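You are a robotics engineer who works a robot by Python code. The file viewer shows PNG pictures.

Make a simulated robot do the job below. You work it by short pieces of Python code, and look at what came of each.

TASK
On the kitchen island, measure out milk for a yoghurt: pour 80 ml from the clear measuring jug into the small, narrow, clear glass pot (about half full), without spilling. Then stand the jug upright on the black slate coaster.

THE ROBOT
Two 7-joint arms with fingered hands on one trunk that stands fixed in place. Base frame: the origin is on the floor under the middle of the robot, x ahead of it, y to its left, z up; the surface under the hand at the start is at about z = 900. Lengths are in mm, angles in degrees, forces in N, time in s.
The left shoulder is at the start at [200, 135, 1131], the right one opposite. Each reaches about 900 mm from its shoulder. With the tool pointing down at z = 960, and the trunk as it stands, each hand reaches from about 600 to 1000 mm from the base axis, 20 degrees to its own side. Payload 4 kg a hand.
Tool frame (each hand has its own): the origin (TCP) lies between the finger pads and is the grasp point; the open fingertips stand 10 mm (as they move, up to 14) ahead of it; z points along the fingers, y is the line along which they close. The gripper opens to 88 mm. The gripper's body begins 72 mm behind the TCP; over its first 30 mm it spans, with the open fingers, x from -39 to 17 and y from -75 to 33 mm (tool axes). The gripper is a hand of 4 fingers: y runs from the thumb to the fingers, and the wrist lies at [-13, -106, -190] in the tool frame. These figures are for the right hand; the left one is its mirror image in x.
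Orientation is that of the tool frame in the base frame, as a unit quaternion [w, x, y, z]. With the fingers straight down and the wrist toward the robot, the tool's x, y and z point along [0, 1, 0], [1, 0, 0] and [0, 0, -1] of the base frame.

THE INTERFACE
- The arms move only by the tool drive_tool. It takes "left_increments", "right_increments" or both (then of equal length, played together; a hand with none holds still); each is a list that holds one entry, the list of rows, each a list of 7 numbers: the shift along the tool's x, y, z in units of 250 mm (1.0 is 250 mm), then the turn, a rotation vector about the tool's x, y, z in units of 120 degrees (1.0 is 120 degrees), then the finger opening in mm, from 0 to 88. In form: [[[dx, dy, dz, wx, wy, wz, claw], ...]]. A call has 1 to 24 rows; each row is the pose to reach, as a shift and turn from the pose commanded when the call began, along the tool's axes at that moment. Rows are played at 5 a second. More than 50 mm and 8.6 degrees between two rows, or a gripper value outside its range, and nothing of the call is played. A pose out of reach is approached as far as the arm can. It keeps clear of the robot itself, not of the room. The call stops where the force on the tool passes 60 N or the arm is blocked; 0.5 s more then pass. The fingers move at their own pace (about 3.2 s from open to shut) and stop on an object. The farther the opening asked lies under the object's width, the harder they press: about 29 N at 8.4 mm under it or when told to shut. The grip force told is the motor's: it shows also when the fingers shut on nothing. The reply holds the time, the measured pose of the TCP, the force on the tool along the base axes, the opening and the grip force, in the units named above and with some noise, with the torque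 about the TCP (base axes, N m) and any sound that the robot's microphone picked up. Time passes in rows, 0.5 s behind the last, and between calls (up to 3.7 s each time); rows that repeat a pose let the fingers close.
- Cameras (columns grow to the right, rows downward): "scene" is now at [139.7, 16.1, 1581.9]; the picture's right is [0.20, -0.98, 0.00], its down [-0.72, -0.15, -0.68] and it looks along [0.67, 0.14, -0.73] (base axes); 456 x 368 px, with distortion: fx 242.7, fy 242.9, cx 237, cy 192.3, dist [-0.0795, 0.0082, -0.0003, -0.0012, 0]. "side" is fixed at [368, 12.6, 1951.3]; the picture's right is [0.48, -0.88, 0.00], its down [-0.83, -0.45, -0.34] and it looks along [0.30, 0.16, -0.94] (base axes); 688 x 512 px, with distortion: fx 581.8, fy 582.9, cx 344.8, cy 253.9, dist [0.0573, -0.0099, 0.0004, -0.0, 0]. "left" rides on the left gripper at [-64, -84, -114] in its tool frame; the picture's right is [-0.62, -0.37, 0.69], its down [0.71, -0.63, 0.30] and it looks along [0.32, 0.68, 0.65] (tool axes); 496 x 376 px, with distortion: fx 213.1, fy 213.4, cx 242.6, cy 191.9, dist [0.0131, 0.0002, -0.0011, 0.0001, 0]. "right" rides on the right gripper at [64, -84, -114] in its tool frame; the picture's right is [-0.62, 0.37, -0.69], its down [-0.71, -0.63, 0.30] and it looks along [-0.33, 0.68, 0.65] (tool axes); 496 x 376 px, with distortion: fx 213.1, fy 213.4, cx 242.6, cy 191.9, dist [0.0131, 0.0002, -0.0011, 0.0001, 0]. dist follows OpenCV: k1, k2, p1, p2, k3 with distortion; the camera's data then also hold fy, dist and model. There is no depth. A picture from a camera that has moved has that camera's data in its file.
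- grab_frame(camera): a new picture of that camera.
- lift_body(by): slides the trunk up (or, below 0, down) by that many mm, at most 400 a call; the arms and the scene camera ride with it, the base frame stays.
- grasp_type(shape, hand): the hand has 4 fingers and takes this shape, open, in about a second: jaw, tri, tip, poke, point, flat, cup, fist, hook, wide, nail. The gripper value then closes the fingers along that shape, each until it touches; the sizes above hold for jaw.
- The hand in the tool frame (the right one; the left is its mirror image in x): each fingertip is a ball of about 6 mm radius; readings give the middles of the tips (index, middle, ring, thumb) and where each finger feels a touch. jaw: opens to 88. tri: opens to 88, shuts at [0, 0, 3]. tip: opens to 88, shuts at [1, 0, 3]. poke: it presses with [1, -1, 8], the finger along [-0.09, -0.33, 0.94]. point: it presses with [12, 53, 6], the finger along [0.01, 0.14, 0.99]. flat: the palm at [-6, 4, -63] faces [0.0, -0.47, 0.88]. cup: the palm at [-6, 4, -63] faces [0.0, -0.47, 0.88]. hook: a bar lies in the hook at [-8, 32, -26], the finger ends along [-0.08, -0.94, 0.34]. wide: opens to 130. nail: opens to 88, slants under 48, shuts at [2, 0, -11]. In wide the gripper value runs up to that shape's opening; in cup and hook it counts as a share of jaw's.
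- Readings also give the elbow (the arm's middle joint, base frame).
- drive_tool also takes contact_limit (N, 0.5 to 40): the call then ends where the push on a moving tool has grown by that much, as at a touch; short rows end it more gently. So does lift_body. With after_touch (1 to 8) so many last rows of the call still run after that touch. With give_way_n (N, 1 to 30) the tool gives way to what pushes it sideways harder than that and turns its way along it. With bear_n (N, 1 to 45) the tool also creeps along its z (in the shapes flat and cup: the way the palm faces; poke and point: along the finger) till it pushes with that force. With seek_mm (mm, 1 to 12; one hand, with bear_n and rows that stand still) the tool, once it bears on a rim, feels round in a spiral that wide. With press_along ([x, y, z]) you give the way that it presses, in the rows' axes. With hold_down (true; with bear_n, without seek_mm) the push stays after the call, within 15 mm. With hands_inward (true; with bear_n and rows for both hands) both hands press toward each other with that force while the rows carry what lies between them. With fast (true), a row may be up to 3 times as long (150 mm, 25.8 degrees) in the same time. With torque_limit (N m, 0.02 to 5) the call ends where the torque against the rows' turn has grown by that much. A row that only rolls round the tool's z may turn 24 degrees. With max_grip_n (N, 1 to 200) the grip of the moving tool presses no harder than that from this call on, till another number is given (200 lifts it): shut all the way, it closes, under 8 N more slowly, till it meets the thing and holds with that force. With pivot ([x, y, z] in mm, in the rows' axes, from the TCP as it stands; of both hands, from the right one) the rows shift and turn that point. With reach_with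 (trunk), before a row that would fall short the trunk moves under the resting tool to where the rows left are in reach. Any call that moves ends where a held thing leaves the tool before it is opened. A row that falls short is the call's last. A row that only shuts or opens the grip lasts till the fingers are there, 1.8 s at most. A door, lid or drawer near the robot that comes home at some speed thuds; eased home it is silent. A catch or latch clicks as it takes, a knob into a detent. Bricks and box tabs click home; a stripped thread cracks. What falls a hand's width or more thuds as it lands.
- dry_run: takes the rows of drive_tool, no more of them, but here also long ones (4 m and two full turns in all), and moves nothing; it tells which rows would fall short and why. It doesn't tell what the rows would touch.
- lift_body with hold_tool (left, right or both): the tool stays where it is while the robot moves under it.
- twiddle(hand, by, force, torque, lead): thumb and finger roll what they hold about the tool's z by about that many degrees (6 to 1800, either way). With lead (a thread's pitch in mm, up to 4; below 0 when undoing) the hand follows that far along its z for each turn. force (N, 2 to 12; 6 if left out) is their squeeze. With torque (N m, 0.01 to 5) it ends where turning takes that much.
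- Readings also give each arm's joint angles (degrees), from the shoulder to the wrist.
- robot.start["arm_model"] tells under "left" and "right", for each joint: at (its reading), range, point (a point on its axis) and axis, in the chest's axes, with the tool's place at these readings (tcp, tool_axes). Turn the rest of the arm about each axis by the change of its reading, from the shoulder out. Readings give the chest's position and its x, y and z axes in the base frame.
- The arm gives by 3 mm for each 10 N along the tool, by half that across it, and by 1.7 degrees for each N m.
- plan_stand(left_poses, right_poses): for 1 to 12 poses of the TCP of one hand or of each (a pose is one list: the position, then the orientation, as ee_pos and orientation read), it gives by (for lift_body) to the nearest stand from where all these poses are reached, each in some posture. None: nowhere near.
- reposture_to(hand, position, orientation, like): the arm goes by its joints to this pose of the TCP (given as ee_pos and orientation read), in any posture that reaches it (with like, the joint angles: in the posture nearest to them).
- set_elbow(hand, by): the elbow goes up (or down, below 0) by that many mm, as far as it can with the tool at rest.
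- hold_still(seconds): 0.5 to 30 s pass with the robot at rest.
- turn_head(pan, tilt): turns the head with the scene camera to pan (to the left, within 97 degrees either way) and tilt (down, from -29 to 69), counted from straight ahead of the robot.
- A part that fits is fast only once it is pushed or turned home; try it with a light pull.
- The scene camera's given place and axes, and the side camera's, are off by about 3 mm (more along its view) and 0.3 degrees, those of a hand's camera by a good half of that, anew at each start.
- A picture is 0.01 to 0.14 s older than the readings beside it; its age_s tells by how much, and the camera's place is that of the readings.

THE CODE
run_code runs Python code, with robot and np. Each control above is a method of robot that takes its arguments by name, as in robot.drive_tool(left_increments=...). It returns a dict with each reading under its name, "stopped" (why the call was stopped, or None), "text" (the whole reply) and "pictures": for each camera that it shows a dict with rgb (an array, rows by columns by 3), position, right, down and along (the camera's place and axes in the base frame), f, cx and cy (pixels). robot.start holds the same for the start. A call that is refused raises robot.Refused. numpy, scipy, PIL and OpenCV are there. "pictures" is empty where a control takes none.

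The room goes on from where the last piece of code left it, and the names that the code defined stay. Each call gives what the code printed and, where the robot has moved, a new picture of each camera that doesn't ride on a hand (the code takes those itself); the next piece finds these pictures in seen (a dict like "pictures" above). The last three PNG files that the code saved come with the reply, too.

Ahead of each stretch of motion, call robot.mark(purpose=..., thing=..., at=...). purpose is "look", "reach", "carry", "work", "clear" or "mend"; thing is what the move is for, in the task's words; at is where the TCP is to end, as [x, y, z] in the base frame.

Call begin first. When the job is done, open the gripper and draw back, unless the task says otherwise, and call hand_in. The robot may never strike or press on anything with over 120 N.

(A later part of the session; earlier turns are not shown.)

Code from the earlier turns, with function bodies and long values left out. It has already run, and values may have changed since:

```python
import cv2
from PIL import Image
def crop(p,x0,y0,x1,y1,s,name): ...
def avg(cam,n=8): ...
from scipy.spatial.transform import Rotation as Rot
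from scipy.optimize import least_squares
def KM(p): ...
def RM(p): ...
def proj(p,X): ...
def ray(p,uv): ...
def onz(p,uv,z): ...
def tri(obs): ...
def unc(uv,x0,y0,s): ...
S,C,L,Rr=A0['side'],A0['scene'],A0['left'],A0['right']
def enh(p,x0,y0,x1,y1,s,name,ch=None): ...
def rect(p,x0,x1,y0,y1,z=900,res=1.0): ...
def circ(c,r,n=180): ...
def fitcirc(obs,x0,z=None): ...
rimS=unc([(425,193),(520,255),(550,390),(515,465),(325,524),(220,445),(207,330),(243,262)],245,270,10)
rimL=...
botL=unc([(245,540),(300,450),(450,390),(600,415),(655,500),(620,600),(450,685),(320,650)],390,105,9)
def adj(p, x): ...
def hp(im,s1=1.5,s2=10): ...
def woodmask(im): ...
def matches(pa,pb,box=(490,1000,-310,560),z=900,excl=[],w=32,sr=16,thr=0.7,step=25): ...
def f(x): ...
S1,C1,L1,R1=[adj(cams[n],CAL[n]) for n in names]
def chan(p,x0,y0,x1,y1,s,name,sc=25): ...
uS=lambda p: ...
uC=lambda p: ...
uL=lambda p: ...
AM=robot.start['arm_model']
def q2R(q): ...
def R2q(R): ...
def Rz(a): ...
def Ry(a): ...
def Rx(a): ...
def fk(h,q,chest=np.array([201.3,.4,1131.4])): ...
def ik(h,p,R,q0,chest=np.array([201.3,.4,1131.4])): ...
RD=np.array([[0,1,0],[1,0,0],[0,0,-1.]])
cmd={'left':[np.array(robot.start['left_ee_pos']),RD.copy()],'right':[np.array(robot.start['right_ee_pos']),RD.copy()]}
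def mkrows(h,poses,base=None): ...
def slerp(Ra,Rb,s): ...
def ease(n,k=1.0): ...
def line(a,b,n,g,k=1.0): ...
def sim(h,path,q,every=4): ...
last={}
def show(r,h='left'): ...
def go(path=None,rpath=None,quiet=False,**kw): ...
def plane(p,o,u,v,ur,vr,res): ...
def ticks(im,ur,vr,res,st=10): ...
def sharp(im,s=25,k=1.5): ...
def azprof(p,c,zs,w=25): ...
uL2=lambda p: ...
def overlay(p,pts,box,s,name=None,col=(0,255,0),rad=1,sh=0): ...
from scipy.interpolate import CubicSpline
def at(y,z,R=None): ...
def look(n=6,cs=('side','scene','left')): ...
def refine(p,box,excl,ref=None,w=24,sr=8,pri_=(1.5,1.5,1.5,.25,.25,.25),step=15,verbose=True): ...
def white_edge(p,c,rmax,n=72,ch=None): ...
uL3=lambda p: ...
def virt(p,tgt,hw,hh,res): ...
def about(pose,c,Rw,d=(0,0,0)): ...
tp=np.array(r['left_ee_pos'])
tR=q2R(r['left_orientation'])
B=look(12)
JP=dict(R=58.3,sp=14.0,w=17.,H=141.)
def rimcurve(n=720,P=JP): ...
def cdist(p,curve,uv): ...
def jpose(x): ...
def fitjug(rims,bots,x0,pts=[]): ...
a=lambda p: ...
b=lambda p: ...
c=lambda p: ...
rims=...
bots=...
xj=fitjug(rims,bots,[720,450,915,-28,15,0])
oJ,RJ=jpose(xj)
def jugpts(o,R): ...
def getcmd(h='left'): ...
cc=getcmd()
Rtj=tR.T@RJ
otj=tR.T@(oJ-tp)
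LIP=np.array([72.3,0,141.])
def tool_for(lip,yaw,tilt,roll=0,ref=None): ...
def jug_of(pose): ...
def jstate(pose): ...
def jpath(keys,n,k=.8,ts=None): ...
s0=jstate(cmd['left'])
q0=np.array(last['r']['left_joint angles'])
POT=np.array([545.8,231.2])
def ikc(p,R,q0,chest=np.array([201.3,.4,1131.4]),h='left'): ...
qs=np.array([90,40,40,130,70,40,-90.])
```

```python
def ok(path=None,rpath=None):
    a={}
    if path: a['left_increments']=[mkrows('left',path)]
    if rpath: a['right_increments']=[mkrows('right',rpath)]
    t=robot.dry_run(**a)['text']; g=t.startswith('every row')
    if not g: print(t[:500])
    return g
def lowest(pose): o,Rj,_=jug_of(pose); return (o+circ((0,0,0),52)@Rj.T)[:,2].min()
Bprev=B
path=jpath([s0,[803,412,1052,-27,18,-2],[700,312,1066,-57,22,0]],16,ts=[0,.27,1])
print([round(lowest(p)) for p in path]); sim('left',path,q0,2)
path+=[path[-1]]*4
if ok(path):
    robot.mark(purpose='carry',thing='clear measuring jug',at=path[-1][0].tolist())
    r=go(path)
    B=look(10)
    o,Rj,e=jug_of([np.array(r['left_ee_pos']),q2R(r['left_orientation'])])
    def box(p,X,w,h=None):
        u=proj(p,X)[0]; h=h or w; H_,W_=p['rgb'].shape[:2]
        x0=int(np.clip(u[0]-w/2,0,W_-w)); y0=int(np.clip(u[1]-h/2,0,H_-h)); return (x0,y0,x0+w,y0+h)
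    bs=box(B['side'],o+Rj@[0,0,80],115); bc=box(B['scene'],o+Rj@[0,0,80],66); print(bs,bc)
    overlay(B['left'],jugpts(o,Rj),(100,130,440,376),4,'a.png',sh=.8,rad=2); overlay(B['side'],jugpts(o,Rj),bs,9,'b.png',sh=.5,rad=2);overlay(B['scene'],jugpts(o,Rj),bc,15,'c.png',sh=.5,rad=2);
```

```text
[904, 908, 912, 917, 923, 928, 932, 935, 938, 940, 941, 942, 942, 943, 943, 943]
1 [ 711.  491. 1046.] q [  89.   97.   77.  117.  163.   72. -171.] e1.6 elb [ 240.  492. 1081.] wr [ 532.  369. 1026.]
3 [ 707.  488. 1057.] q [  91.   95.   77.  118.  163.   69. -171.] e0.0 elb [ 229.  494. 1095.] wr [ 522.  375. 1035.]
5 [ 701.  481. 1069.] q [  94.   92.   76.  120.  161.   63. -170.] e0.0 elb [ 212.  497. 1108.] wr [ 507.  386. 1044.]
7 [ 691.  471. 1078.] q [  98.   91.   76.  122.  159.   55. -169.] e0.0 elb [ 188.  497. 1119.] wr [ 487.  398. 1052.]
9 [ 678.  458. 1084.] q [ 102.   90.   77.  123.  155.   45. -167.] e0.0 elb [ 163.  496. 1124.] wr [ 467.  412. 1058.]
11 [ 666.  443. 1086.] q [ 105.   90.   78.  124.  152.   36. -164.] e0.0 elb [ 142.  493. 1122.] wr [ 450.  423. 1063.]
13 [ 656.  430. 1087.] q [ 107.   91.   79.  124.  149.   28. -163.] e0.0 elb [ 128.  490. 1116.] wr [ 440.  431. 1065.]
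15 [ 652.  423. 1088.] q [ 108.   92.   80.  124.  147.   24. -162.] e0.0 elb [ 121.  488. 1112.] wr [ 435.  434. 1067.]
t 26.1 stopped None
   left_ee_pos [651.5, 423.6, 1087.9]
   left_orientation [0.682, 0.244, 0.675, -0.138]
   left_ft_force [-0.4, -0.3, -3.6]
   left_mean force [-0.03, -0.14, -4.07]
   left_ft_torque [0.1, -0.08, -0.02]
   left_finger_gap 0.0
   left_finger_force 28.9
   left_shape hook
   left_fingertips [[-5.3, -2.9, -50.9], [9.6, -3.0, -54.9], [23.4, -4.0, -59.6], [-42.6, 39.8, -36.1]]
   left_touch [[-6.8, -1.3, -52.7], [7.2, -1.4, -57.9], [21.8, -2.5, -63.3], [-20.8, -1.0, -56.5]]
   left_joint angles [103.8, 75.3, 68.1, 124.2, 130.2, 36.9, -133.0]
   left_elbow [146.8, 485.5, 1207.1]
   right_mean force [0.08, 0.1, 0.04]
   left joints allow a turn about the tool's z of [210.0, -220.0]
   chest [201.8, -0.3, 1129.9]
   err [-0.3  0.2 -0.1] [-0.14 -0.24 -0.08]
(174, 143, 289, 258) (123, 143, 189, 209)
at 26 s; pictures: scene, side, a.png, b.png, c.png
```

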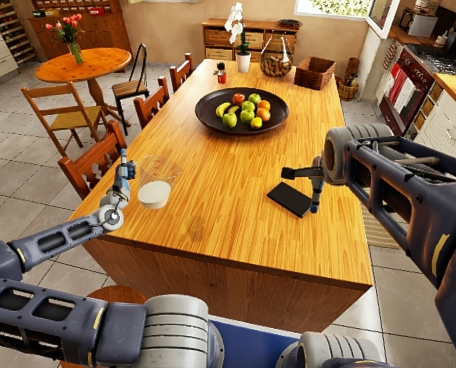

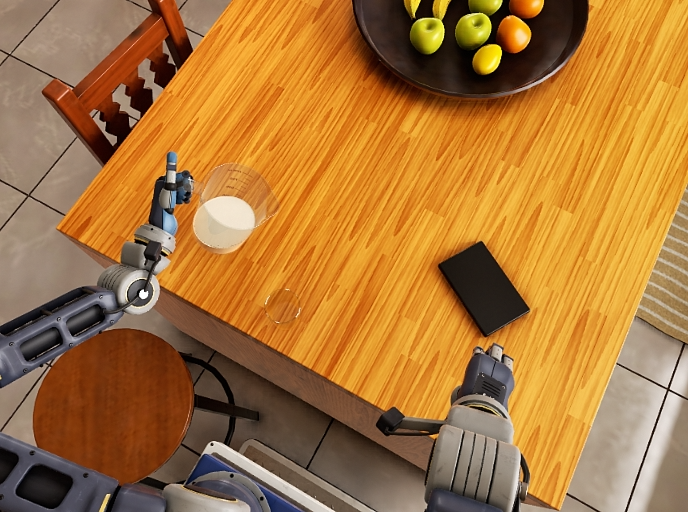

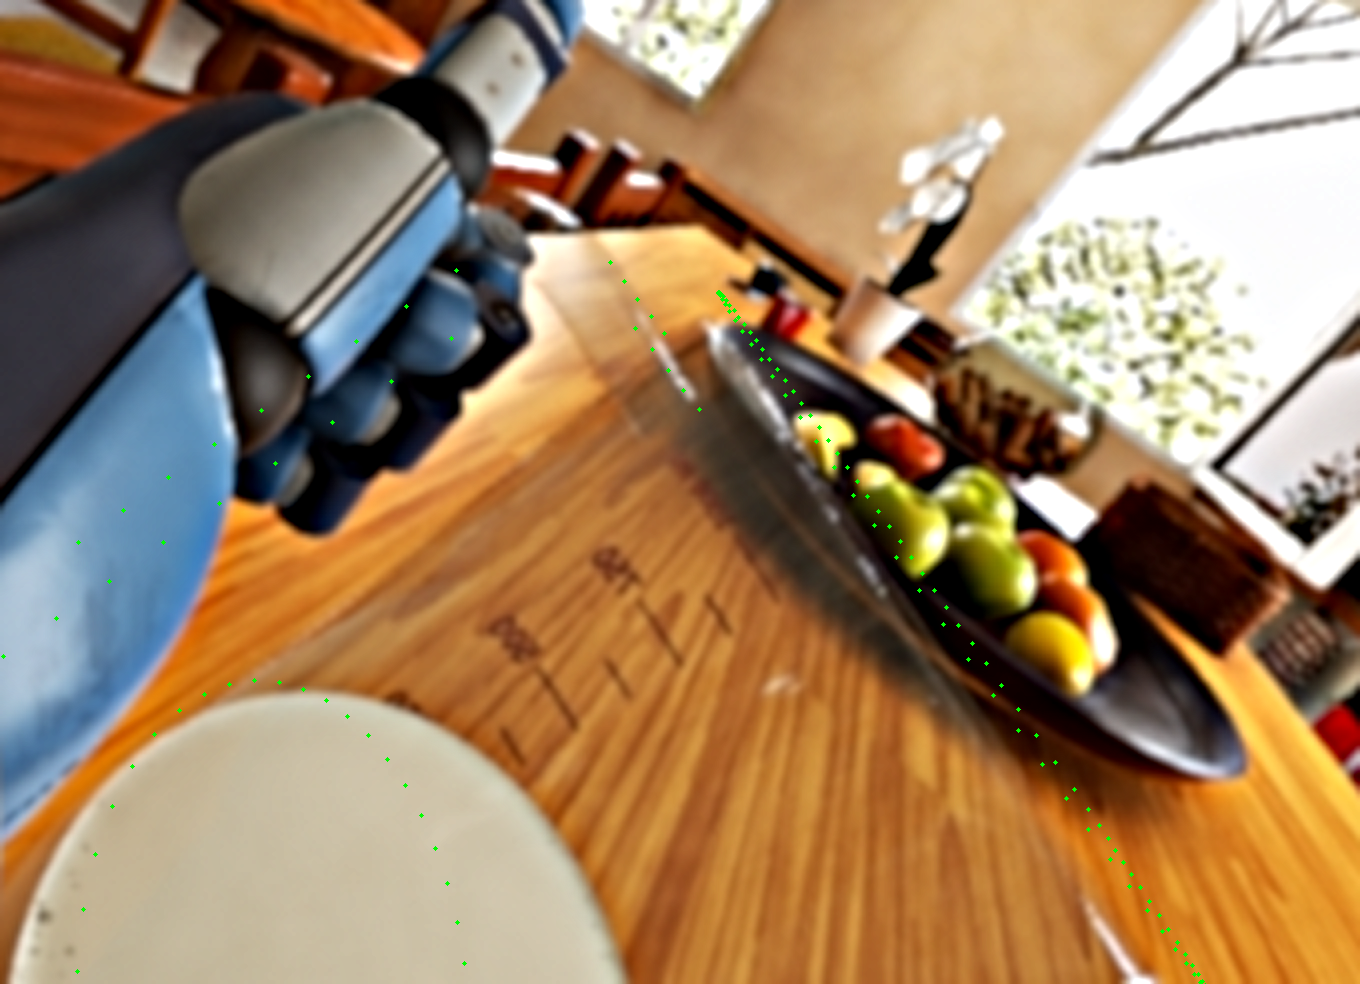

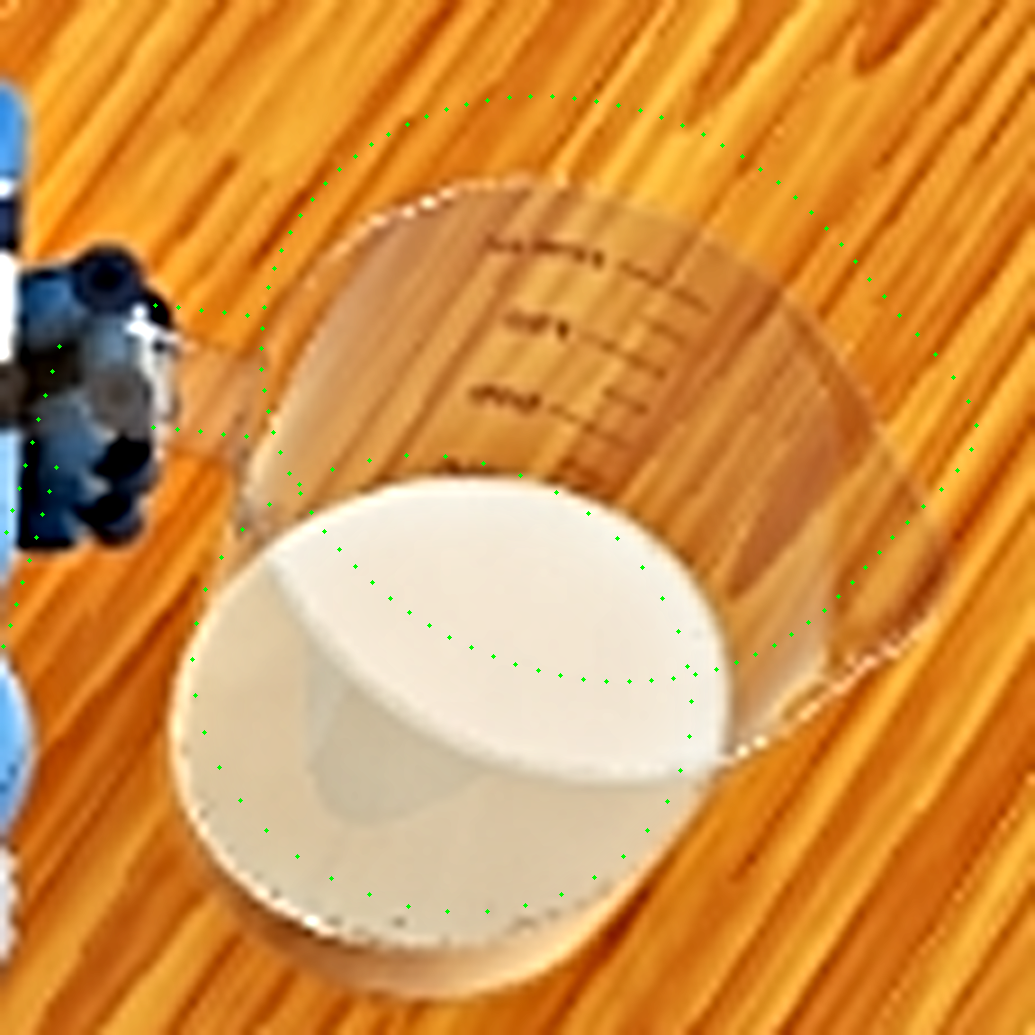

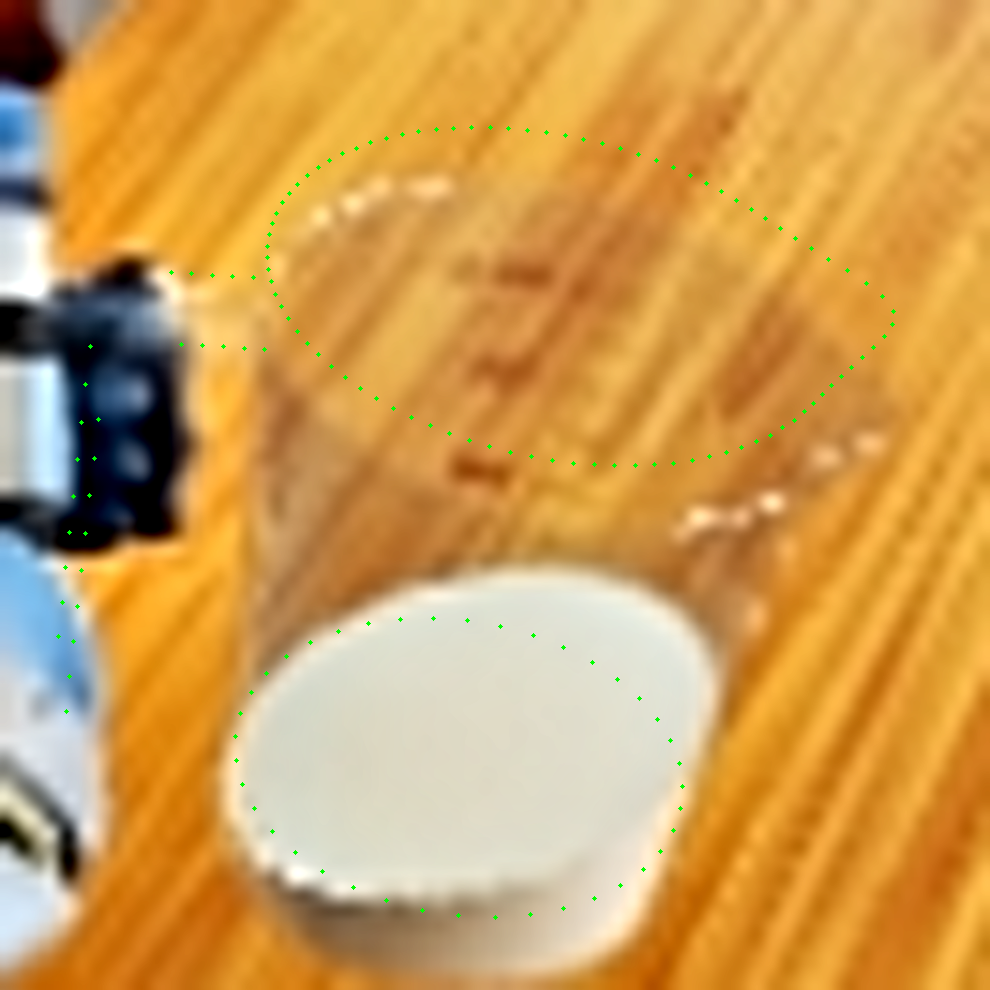

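```python
a=lambda p:unc(p,100,130,4); b=lambda p:unc(p,174,143,9); c=lambda p:unc(p,123,143,15)
rims=[(B['side'],b([(345,238),(425,203),(520,181),(640,200),(770,275),(860,395),(925,500),(950,560),(930,620),(865,668),(745,750),(600,782),(470,760),(350,680),(270,560),(245,440),(275,315)]),1.5),
(B['scene'],c([(320,217),(355,203),(430,187),(720,250),(895,405),(870,442),(825,458),(770,502),(700,518),(255,330)]),1.5),
(B['left'],a([(712,332),(765,410),(830,510),(875,580),(1095,915),(1130,970)]),.6)]
bots=[(B['side'],b([(270,940),(340,982),(440,1000),(540,972),(610,915)]),1.5),(B['scene'],c([(330,950),(450,985),(580,965),(635,920)]),1.)]
xj=fitjug(rims,bots,[*o,-65,22,0]); oJ,RJ=jpose(xj)
r=last['r']; tp=np.array(r['left_ee_pos']); tR=q2R(r['left_orientation'])
Rtj_old,otj_old=Rtj,otj
Rtj=tR.T@RJ; otj=tR.T@(oJ-tp)
print('change in jug axes',np.degrees(Rot.from_matrix(Rtj_old.T@Rtj).as_rotvec()).round(1),'lip in tool',otj+Rtj@LIP)
def rwall(z): return 51.0+(58.3-51.0)*z/141
def unwrap(p,o,R,az=(40,130),zs=(20,135),res=.2):
    A_,Z=np.meshgrid(np.radians(np.arange(az[1],az[0],-res)),np.arange(zs[1],zs[0],-res))
    X=np.c_[(rwall(Z)*np.cos(A_)).ravel(),(rwall(Z)*np.sin(A_)).ravel(),Z.ravel()]
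    uv=proj(p,o+X@R.T).astype(np.float32)
    return cv2.remap(p['rgb'],uv[:,0].reshape(Z.shape),uv[:,1].reshape(Z.shape),cv2.INTER_CUBIC)
op,Rp=jpose([713.2,458.5,917.3,-20.6,16.1,-6.3])
Image.fromarray(np.hstack([ticks(sharp(unwrap(p,o_,R_),20,1.),(-130,-40),(20,135),.2) for p,o_,R_ in ((B['left'],oJ,RJ),(B['side'],oJ,RJ),(Bprev['left'],op,Rp),(Bprev['side'],op,Rp))])).save('a.png')
Bmid=B; xmid=xj
```

```text
[617.6 408.8 960.7 -68.2  22.4  -4. ] [-0.3  0.4 -0.8 -1.  -0.9 -0.2 -0.4  0.3 -0.2 -0.5 -0.6 -0.6 -1.2 -0.4
  0.6  0.7 -0.1 -0.2  0.   0.1 -0.2  0.2  0.4  1.1  0.2  1.  -0.5 -1.7
 -0.3  0.1  0.2  0.1 -0.2  0.1 -0.6 -0.8  0.1  0.7  0.  -0.2 -0.   0.4]
change in jug axes [  0.1   1.  -10.4] lip in tool [  8.08002861 -97.19831016  81.61189933]
at 26 s; pictures: a.png
```

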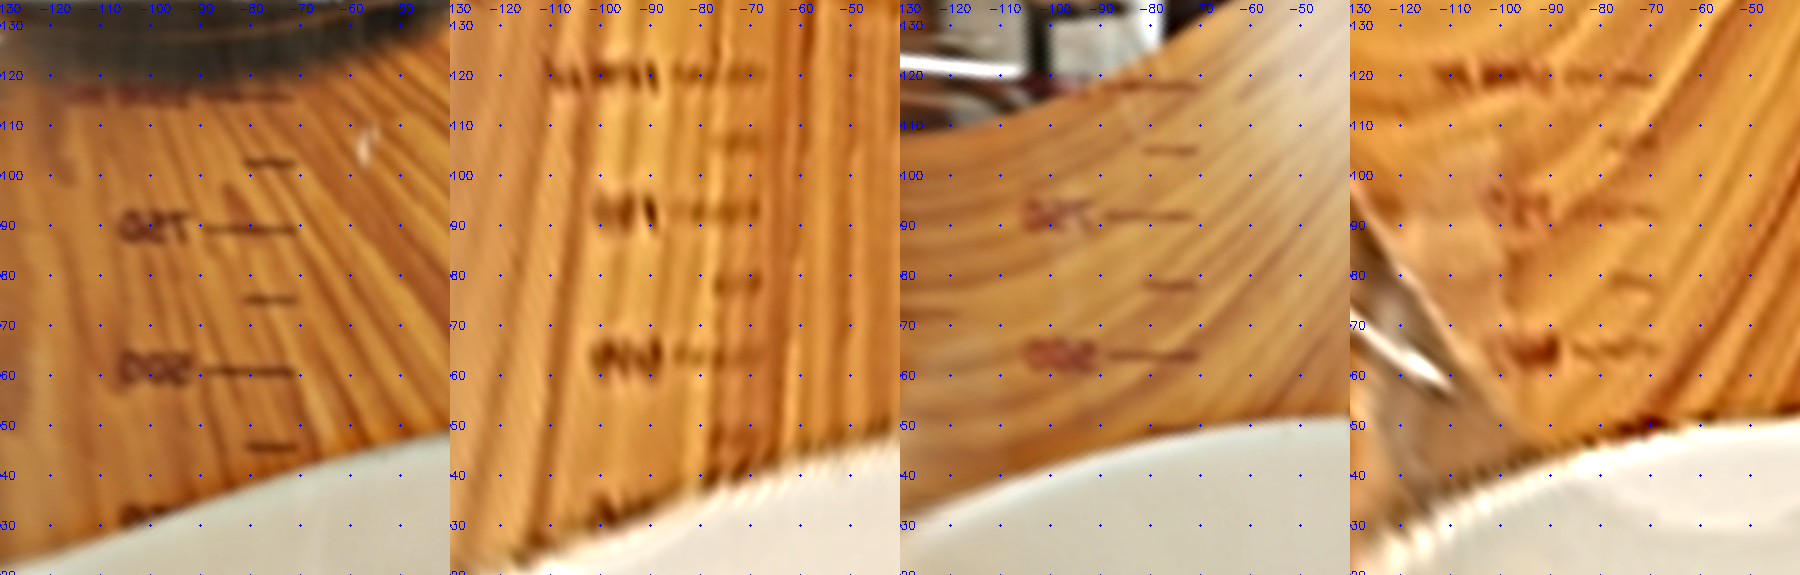

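```python
g=np.mgrid[-60:75:1.,-60:60:1.,3.5:141:1.].reshape(3,-1).T+[.5,.5,0]
az_=np.degrees(np.arctan2(g[:,1],g[:,0])); rr_=np.hypot(g[:,0],g[:,1])
rin=47.9+0.063*g[:,2]
Ground=g[rr_<rin]; Gsp=g[rr_<rin+14*np.exp(-(np.abs(az_)/17)**1.7)*np.clip((g[:,2]-105)/36,0,1)**1.5]
for th in range(48,78,2):
    n=np.array([-np.sin(np.radians(th)),0,np.cos(np.radians(th))])
    zz=np.linspace(100,141,42); crest=max((47.9+.063*zz+14*np.clip((zz-105)/36,0,1)**1.5)*n[0]+zz*n[2])
    print(th,'spout',(Gsp@n<crest).sum()//1000,'tip',(Gsp@n<np.array([70.8,0,141])@n).sum()//1000,'round',(Ground@n<np.array([56.8,0,141])@n).sum()//1000)
CT={'right':(np.array([64,-84,-114.]),RM(Rr)@q2R(robot.start['right_orientation']))}
def camfor(pose,h='right'):
    p=dict(Rr); p['position']=pose[0]+pose[1]@CT[h][0]; p['right'],p['down'],p['along']=CT[h][1]@pose[1].T; return p
qr=np.array(last['r']['right_joint angles'])
for yaw,pit,cp in ((50,0,(450,30,1075)),(45,-15,(445,45,1060)),(40,-20,(430,60,1050)),(35,-20,(420,70,1050))):
    R=Rz(yaw)@Ry(pit)@RD; T=[np.array(cp)-R@CT['right'][0],R]; p=camfor(T)
    print(yaw,pit,T[0].round(0),proj(p,[[*POT,900],[*POT,970],[*POT,1000]]).round(0).tolist(),'tips',(T[0]+np.array(robot.start['right_fingertips'])@R.T).round(0).tolist())
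    sim('right',line(cmd['right'],T,8,88),qr,8)
```

```text
48 spout 484 tip 484 round 617
50 spout 438 tip 438 round 579
52 spout 391 tip 391 round 539
54 spout 345 tip 345 round 496
56 spout 301 tip 301 round 452
58 spout 260 tip 259 round 408
60 spout 222 tip 220 round 366
62 spout 190 tip 183 round 325
64 spout 161 tip 149 round 286
66 spout 135 tip 118 round 248
68 spout 113 tip 90 round 212
70 spout 93 tip 65 round 179
72 spout 75 tip 44 round 147
74 spout 59 tip 26 round 118
76 spout 46 tip 12 round 91
50 0 [553.  53. 961.] [[175.0, 84.0], [212.0, 35.0], [234.0, 7.0]] tips [[582.0, 94.0, 959.0], [592.0, 86.0, 958.0], [603.0, 77.0, 961.0], [521.0, 15.0, 959.0]]
7 [553.  53. 961.] q [ -43.   27.  -28.  139.  120.   34. -144.] e0.0 elb [ 352.  -15. 1438.] wr [ 495.  -36. 1151.]
45 -15 [568.  78. 972.] [[122.0, 117.0], [163.0, 68.0], [184.0, 41.0]] tips [[600.0, 116.0, 983.0], [610.0, 106.0, 982.0], [619.0, 96.0, 984.0], [535.0, 45.0, 957.0]]
7 [568.  78. 972.] q [-28.  27. -10. 143. -32. -46.  11.] e0.0 elb [ 377.  -46. 1435.] wr [ 470.  -38. 1128.]
40 -20 [561.  87. 972.] [[110.0, 128.0], [154.0, 78.0], [177.0, 52.0]] tips [[595.0, 121.0, 987.0], [604.0, 111.0, 986.0], [612.0, 99.0, 989.0], [526.0, 57.0, 953.0]]
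7 [561.  87. 972.] q [-17.  29.   7. 146. -16. -51.  -2.] e5.6 elb [ 397.  -69. 1429.] wr [ 450.  -27. 1115.]
35 -20 [553.  85. 972.] [[105.0, 127.0], [150.0, 75.0], [173.0, 48.0]] tips [[590.0, 116.0, 987.0], [598.0, 105.0, 986.0], [605.0, 93.0, 989.0], [516.0, 59.0, 953.0]]
7 [553.  85. 972.] q [ -8.  30.  21. 146.  -2. -49. -12.] e16.6 elb [ 408.  -93. 1426.] wr [ 443.  -12. 1117.]
at 26 s; pictures: none, as the robot has not moved
```

```python
R=Rz(56)@Ry(-8)@RD; TR=[np.array([490,15,1082.])-R@CT['right'][0],R]; p=camfor(TR)
print(TR[0].round(0),proj(p,[[*POT,900],[*POT,970],[*POT,1010]]).round(0).tolist(),'tips',(TR[0]+np.array(robot.start['right_fingertips'])@R.T).round(0).tolist())
rhome=[cmd['right'][0].copy(),cmd['right'][1].copy()]
rpath=line(cmd['right'],TR,22,88,.8); sim('right',rpath,qr,6)
s0=jstate(cmd['left']); print(s0.round(1))
YAW=-103
path=jpath([s0,[POT[0]+2,POT[1]+8,1022,YAW,44,0]],22)
print([round(lowest(p)) for p in path]); sim('left',path,np.array(last['r']['left_joint angles']),6)
if ok(path,rpath):
    robot.mark(purpose='carry',thing='clear measuring jug, to the small glass pot',at=path[-1][0].tolist())
    r=go(path,rpath)
    B=look(8,('side','scene','left','right'))
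    o,Rj,e=jug_of([np.array(r['left_ee_pos']),q2R(r['left_orientation'])])
    bs=box(B['side'],o+Rj@[20,0,90],140); bc=box(B['scene'],o+Rj@[20,0,90],80); print(bs,bc)
    overlay(B['left'],jugpts(o,Rj),(100,130,440,376),4,'a.png',sh=.8,rad=2); overlay(B['side'],jugpts(o,Rj),bs,7,'b.png',sh=.5,rad=2);overlay(B['right'],jugpts(o,Rj),(0,0,300,220),4,'c.png',rad=2);
```

```text
[598.  61. 981.] [[131.0, 97.0], [164.0, 49.0], [190.0, 12.0]] tips [[623.0, 105.0, 986.0], [634.0, 98.0, 985.0], [645.0, 89.0, 988.0], [571.0, 21.0, 972.0]]
5 [ 537.  -51. 1157.] q [-13. -14.  -1. 138.  -1.  18.   1.] e0.0 elb [ 152. -147. 1491.] wr [ 431.  -87. 1344.]
11 [ 565.   -0. 1077.] q [-117.  -14.  -98.  140.   26.   -2.  -44.] e0.1 elb [ 274. -199. 1481.] wr [ 471.  -77. 1258.]
17 [ 590.   46. 1004.] q [-123.  -71.  -90.  138.   70.  -37. -131.] e35.2 elb [ 417. -400. 1249.] wr [ 508. -100. 1180.]
21 [598.  61. 981.] q [-123.  -83.  -91.  137.   69.  -40. -144.] e48.7 elb [ 426. -415. 1176.] wr [ 521. -108. 1148.]
[ 671.6  300.3 1062.8  -68.2   22.6   -4.1]
[940, 940, 940, 939, 939, 938, 938, 937, 937, 936, 936, 935, 935, 935, 935, 935, 935, 935, 935, 935, 935, 935]
5 [ 643.  410. 1089.] q [ 106.   78.   71.  122.  116.   28. -126.] e0.0 elb [ 134.  486. 1194.] wr [ 430.  450. 1072.]
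11 [ 626.  380. 1091.] q [106.  75.  70. 120.  80.  27. -98.] e0.0 elb [ 135.  482. 1215.] wr [ 428.  470. 1082.]
17 [ 606.  345. 1091.] q [103.  67.  65. 118.  64.  38. -87.] e0.0 elb [ 155.  473. 1256.] wr [ 432.  476. 1091.]
21 [ 599.  333. 1091.] q [102.  66.  64. 118.  60.  41. -86.] e0.0 elb [ 161.  470. 1264.] wr [ 434.  475. 1094.]
t 32.2 stopped None
   left_ee_pos [598.7, 332.2, 1092.1]
   left_orientation [0.556, 0.566, 0.57, -0.211]
   left_ft_force [-0.5, -0.5, -3.8]
   left_ft_torque [-0.1, -0.12, 0.0]
   left_finger_gap 0.0
   left_finger_force 29.4
   left_shape hook
   left_fingertips [[-5.3, -2.9, -50.9], [9.6, -3.0, -54.9], [23.4, -4.0, -59.6], [-42.6, 39.8, -36.1]]
   left_touch [[-6.5, -0.8, -52.9], [7.7, -1.0, -56.6], [22.2, -1.8, -62.5], [-22.1, -1.4, -56.9]]
   left_joint angles [104.0, 68.5, 66.6, 118.4, 57.0, 38.3, -83.0]
   left_elbow [150.3, 473.5, 1249.8]
   left joints allow a turn about the tool's z of [180.0, -230.0]
   right joints allow a turn about the tool's z of [360.0, -210.0]
   chest [201.5, 1.6, 1131.2]
   err [-0.3 -0.6  0.9] [-0.17  0.19  0.13]
t 32.2 stopped None
   left_touch [[-6.5, -0.8, -52.9], [7.7, -1.0, -56.6], [22.2, -1.8, -62.5], [-22.1, -1.4, -56.9]]
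   right_ee_pos [597.6, 60.9, 981.5]
   right_orientation [0.02, 0.293, 0.953, 0.067]
   right_ft_force [-0.5, -0.5, -0.1]
   right_ft_torque [0.01, -0.02, -0.01]
   right_finger_gap 87.6
   right_finger_force 0.2
   right_shape jaw
   right_fingertips [[4.4, 50.0, 1.8], [-9.2, 50.2, 2.6], [-22.9, 49.7, 0.1], [0.0, -49.3, 1.8]]
   right_joint angles [-38.3, 28.7, -28.7, 132.7, 112.8, 43.4, -143.5]
   right_elbow [369.5, -24.7, 1433.1]
   left joints allow a turn about the tool's z of [180.0, -230.0]
   right joints allow a turn about the tool's z of [360.0, -210.0]
   chest [201.5, 1.6, 1131.2]
   err [-0.8 -0.4  0.7] [ 0.06  0.04 -0.18]
(174, 196, 314, 336) (129, 163, 209, 243)
at 32 s; pictures: scene, side, a.png, b.png, c.png
```

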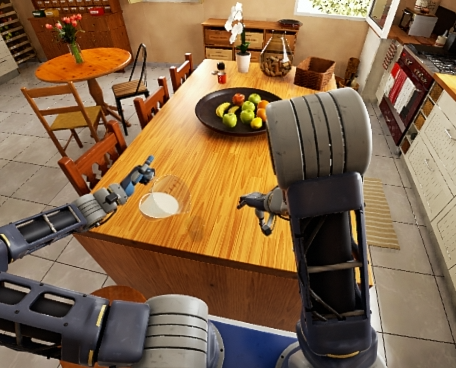

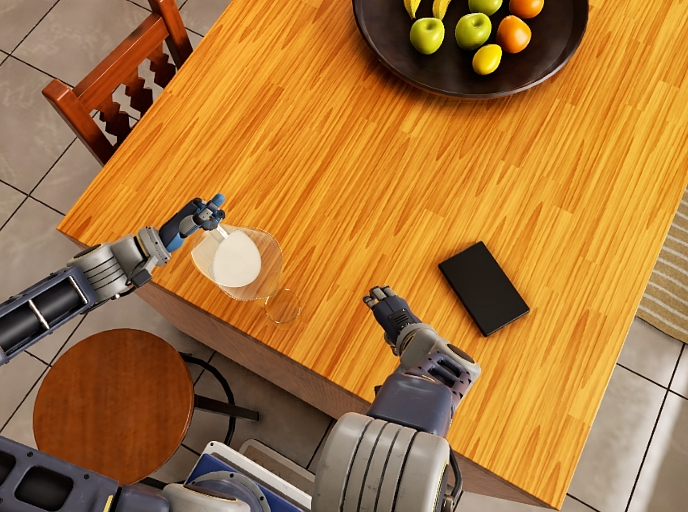

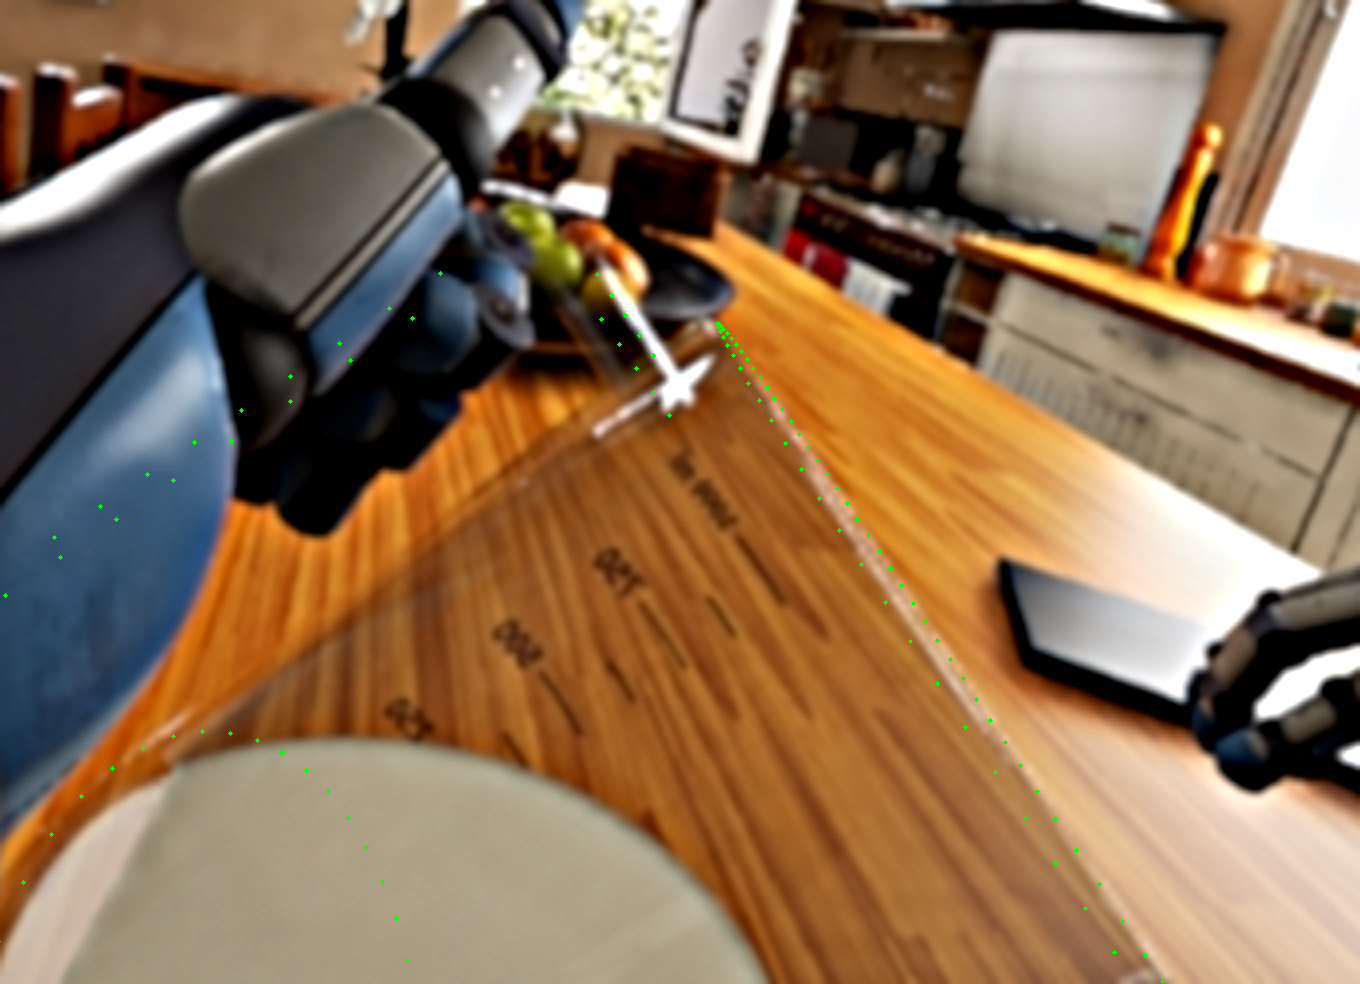

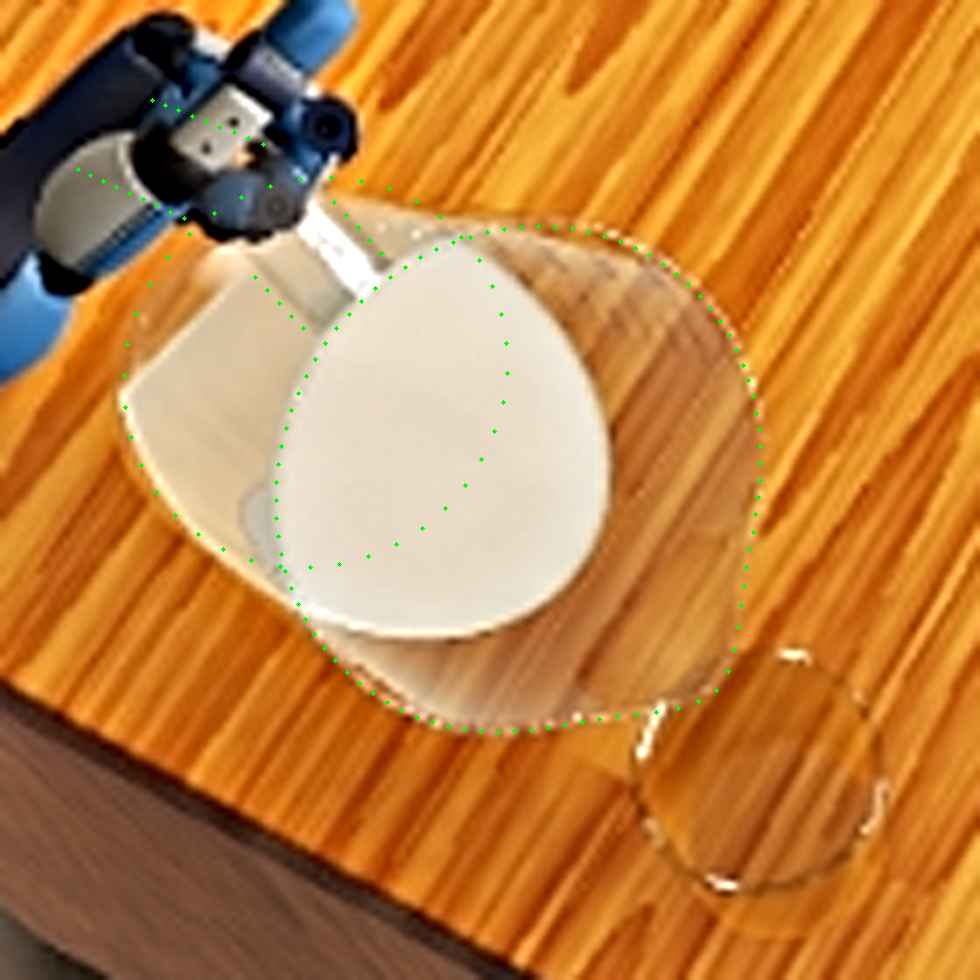

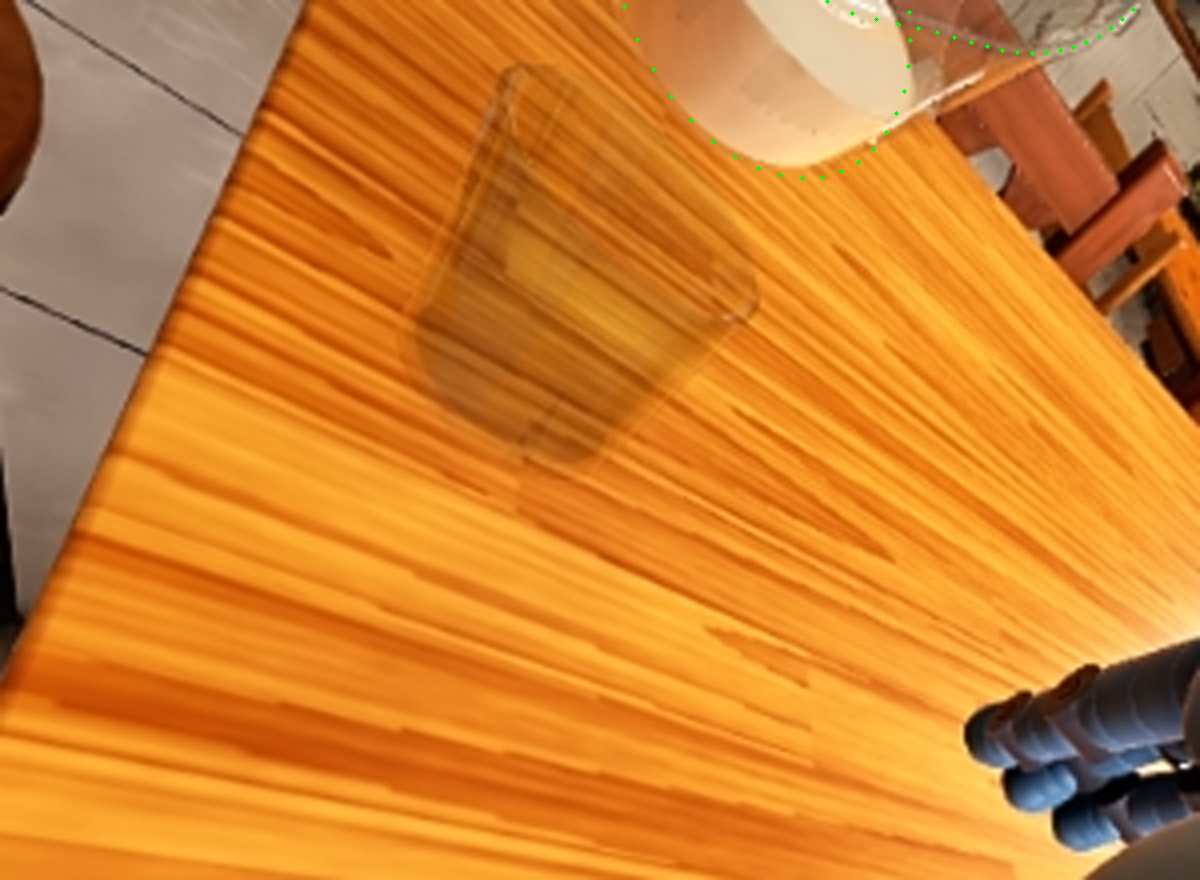

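```python
Bp=look(16,('side','scene','right'))
R2=refine(Bp['right'],(485,1000,-50,560),[(580,300,75),(600,370,85),(620,460,150),(750,130,100)])
print(Bp['right']['position'].round(1),R2['position'].round(1))
overlay(R2,None,(90,5,200,130),8,'a.png',sh=1.);
dv=np.r_[POT-R2['position'][:2],0]; dv/=np.linalg.norm(dv); uu=np.array([dv[1],-dv[0],0])
ur,vr=(-50,50),(870,1030)
Image.fromarray(ticks(sharp(plane(R2,(*POT,0),uu,(0,0,1),ur,vr,1/7),30,1.),ur,vr,1/7)).save('b.png')
```

```text
refine 281 [-2.3 -0.4] [ 0.78  1.45 -0.44 -0.07 -0.11  0.07] 0.24
[ 490.4   20.7 1082.6] [ 490.9   19.1 1082.9]
at 32 s; pictures: a.png, b.png
```

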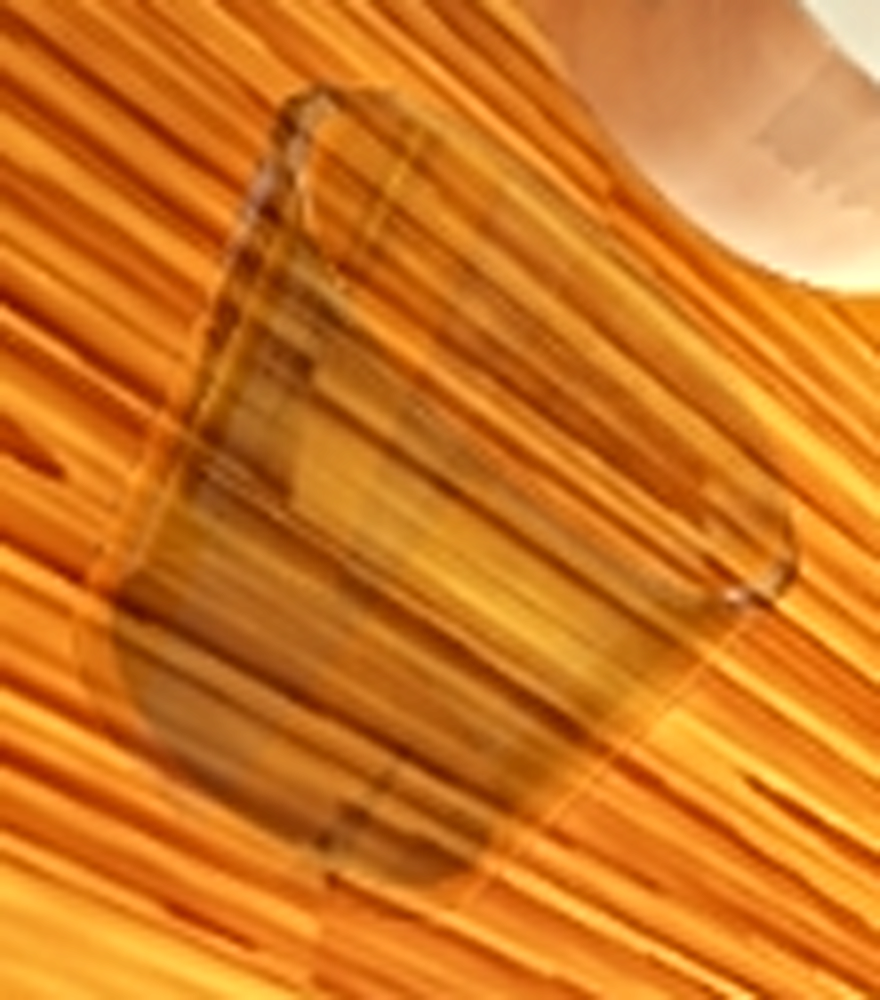

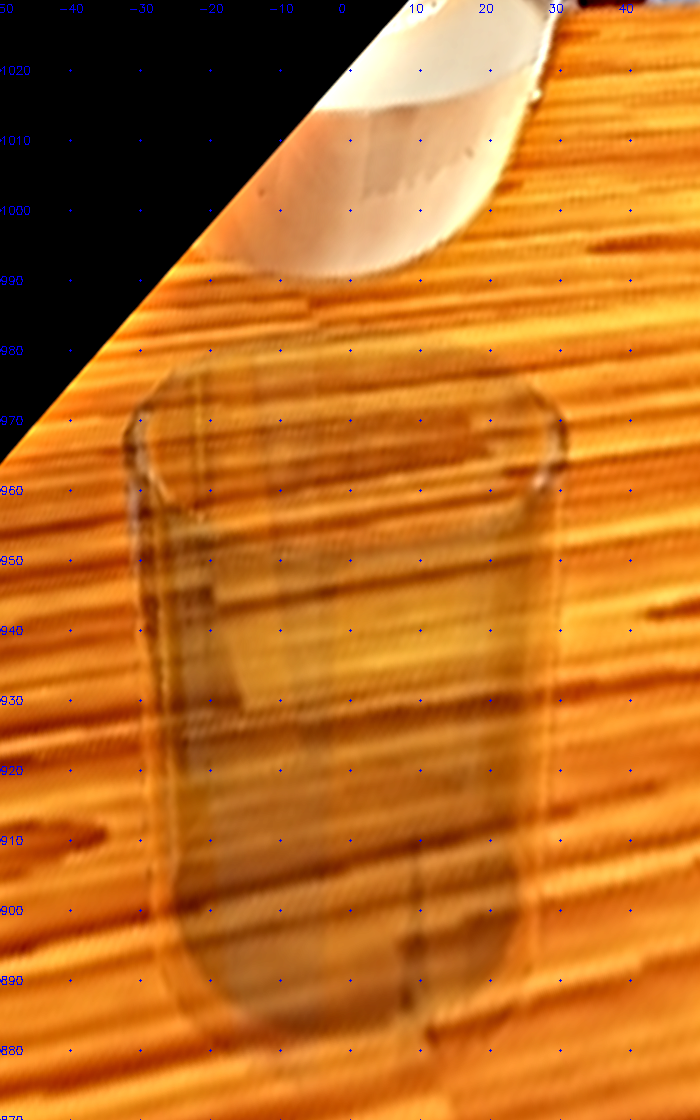

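```python
d_=lambda p:unc(p,90,5,8)
rimR=d_([(310,100),(370,95),(500,185),(650,320),(770,470),(792,560),(740,598),(640,570),(500,470),(340,292),(300,180)])
botR=d_([(113,620),(128,690),(190,775),(300,848),(410,885),(470,872)])
print(fitcirc([(S1,rimS),(L1,rimL),(R2,rimR)],[550,220,970,28]))
for z in (902,904,906): print(z,fitcirc([(R2,botR),(L1,botL)],[550,220,904,25],z))
def lipat(back,z): return [*(POT-back*np.array([np.cos(np.radians(YAW)),np.sin(np.radians(YAW))])),z]
s0=jstate(cmd['left'])
path=jpath([s0,[*lipat(8,986),YAW,54,0]],12)
print([round(lowest(p)) for p in path])
def views(n=6):
    global B,o,Rj
    r=last['r']; B=look(n,('side','scene','left','right'))
    o,Rj,e=jug_of([np.array(r['left_ee_pos']),q2R(r['left_orientation'])]); print('lip',(o+Rj@LIP).round(1),e.round(2))
    rr=dict(R2); rr['rgb']=B['right']['rgb']; B['right']=rr
    overlay(B['left'],None,(100,130,440,376),3,'a.png',sh=.5); overlay(B['side'],jugpts(o,Rj)[:90],(184,206,314,336),7,'b.png',sh=.5,rad=1);overlay(rr,jugpts(o,Rj)[:90],(80,0,240,135),7,'c.png',rad=1)
if ok(path):
    robot.mark(purpose='work',thing='pour 80 ml of milk into the small glass pot',at=path[-1][0].tolist())
    r=go(path); views()
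```

```text
(array([545.7, 231.2, 967.9,  29.7]), array([ 1.4,  0.9,  0.6,  0.7,  0.1,  0.9,  0.8,  0.4,  1.3,  0.3,  0.2,
       -0.1,  1.5,  1.4,  1.1, -1.1,  1.5,  0.4,  0.1,  1.6,  2. , -3.6,
       -5. ,  0.2,  0.9, -1. , -2.5, -3.4, -1.1, -0.7]))
902 (array([545.6, 232.2, 904. ,  24.4]), array([-0.3, -0.8, -1.2, -2.3, -0.7,  0.4, -0.6,  0.2,  1.5,  2. ,  0.6,
        0.5,  1.7, -1.1]))
904 (array([545.1, 231.9, 899.8,  24.7]), array([-0.7, -0.3,  0. , -0.9,  0.3,  0.7, -0.6, -0.4,  0.3,  0.7, -0.4,
        0. ,  1.9, -0.8]))
906 (array([544.5, 231.6, 900.7,  25.1]), array([-1. ,  0.2,  1.1,  0.5,  1.4,  1.1, -0.6, -1. , -0.9, -0.7, -1.4,
       -0.5,  2.1, -0.3]))
[934, 933, 932, 930, 929, 927, 925, 923, 922, 921, 920, 920]
t 35.0 stopped None
   left_ee_pos [596.6, 319.7, 1072.5]
   left_orientation [0.517, 0.618, 0.573, -0.151]
   left_ft_force [-0.1, -0.1, -3.6]
   left_ft_torque [-0.14, -0.12, -0.01]
   left_finger_gap 0.0
   left_finger_force 29.0
   left_shape hook
   left_fingertips [[-5.3, -2.9, -50.9], [9.6, -3.0, -54.9], [23.4, -4.0, -59.6], [-42.6, 39.8, -36.1]]
   left_touch [[-6.7, -0.6, -52.6], [8.0, -0.9, -57.2], [23.0, -1.7, -63.5], [-21.5, -0.5, -56.4]]
   left_joint angles [104.9, 69.6, 67.8, 121.3, 54.8, 33.1, -92.3]
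   left_elbow [147.1, 474.6, 1243.5]
   left joints allow a turn about the tool's z of [180.0, -250.0]
   chest [201.6, 1.6, 1131.2]
   err [0.8 0.3 0.5] [-0.07  0.03 -0.17]
lip [548.1 239.4 986.7] [-1.0319e+02  5.3930e+01 -2.0000e-02]
at 36 s; pictures: scene, side, a.png, b.png, c.png
```

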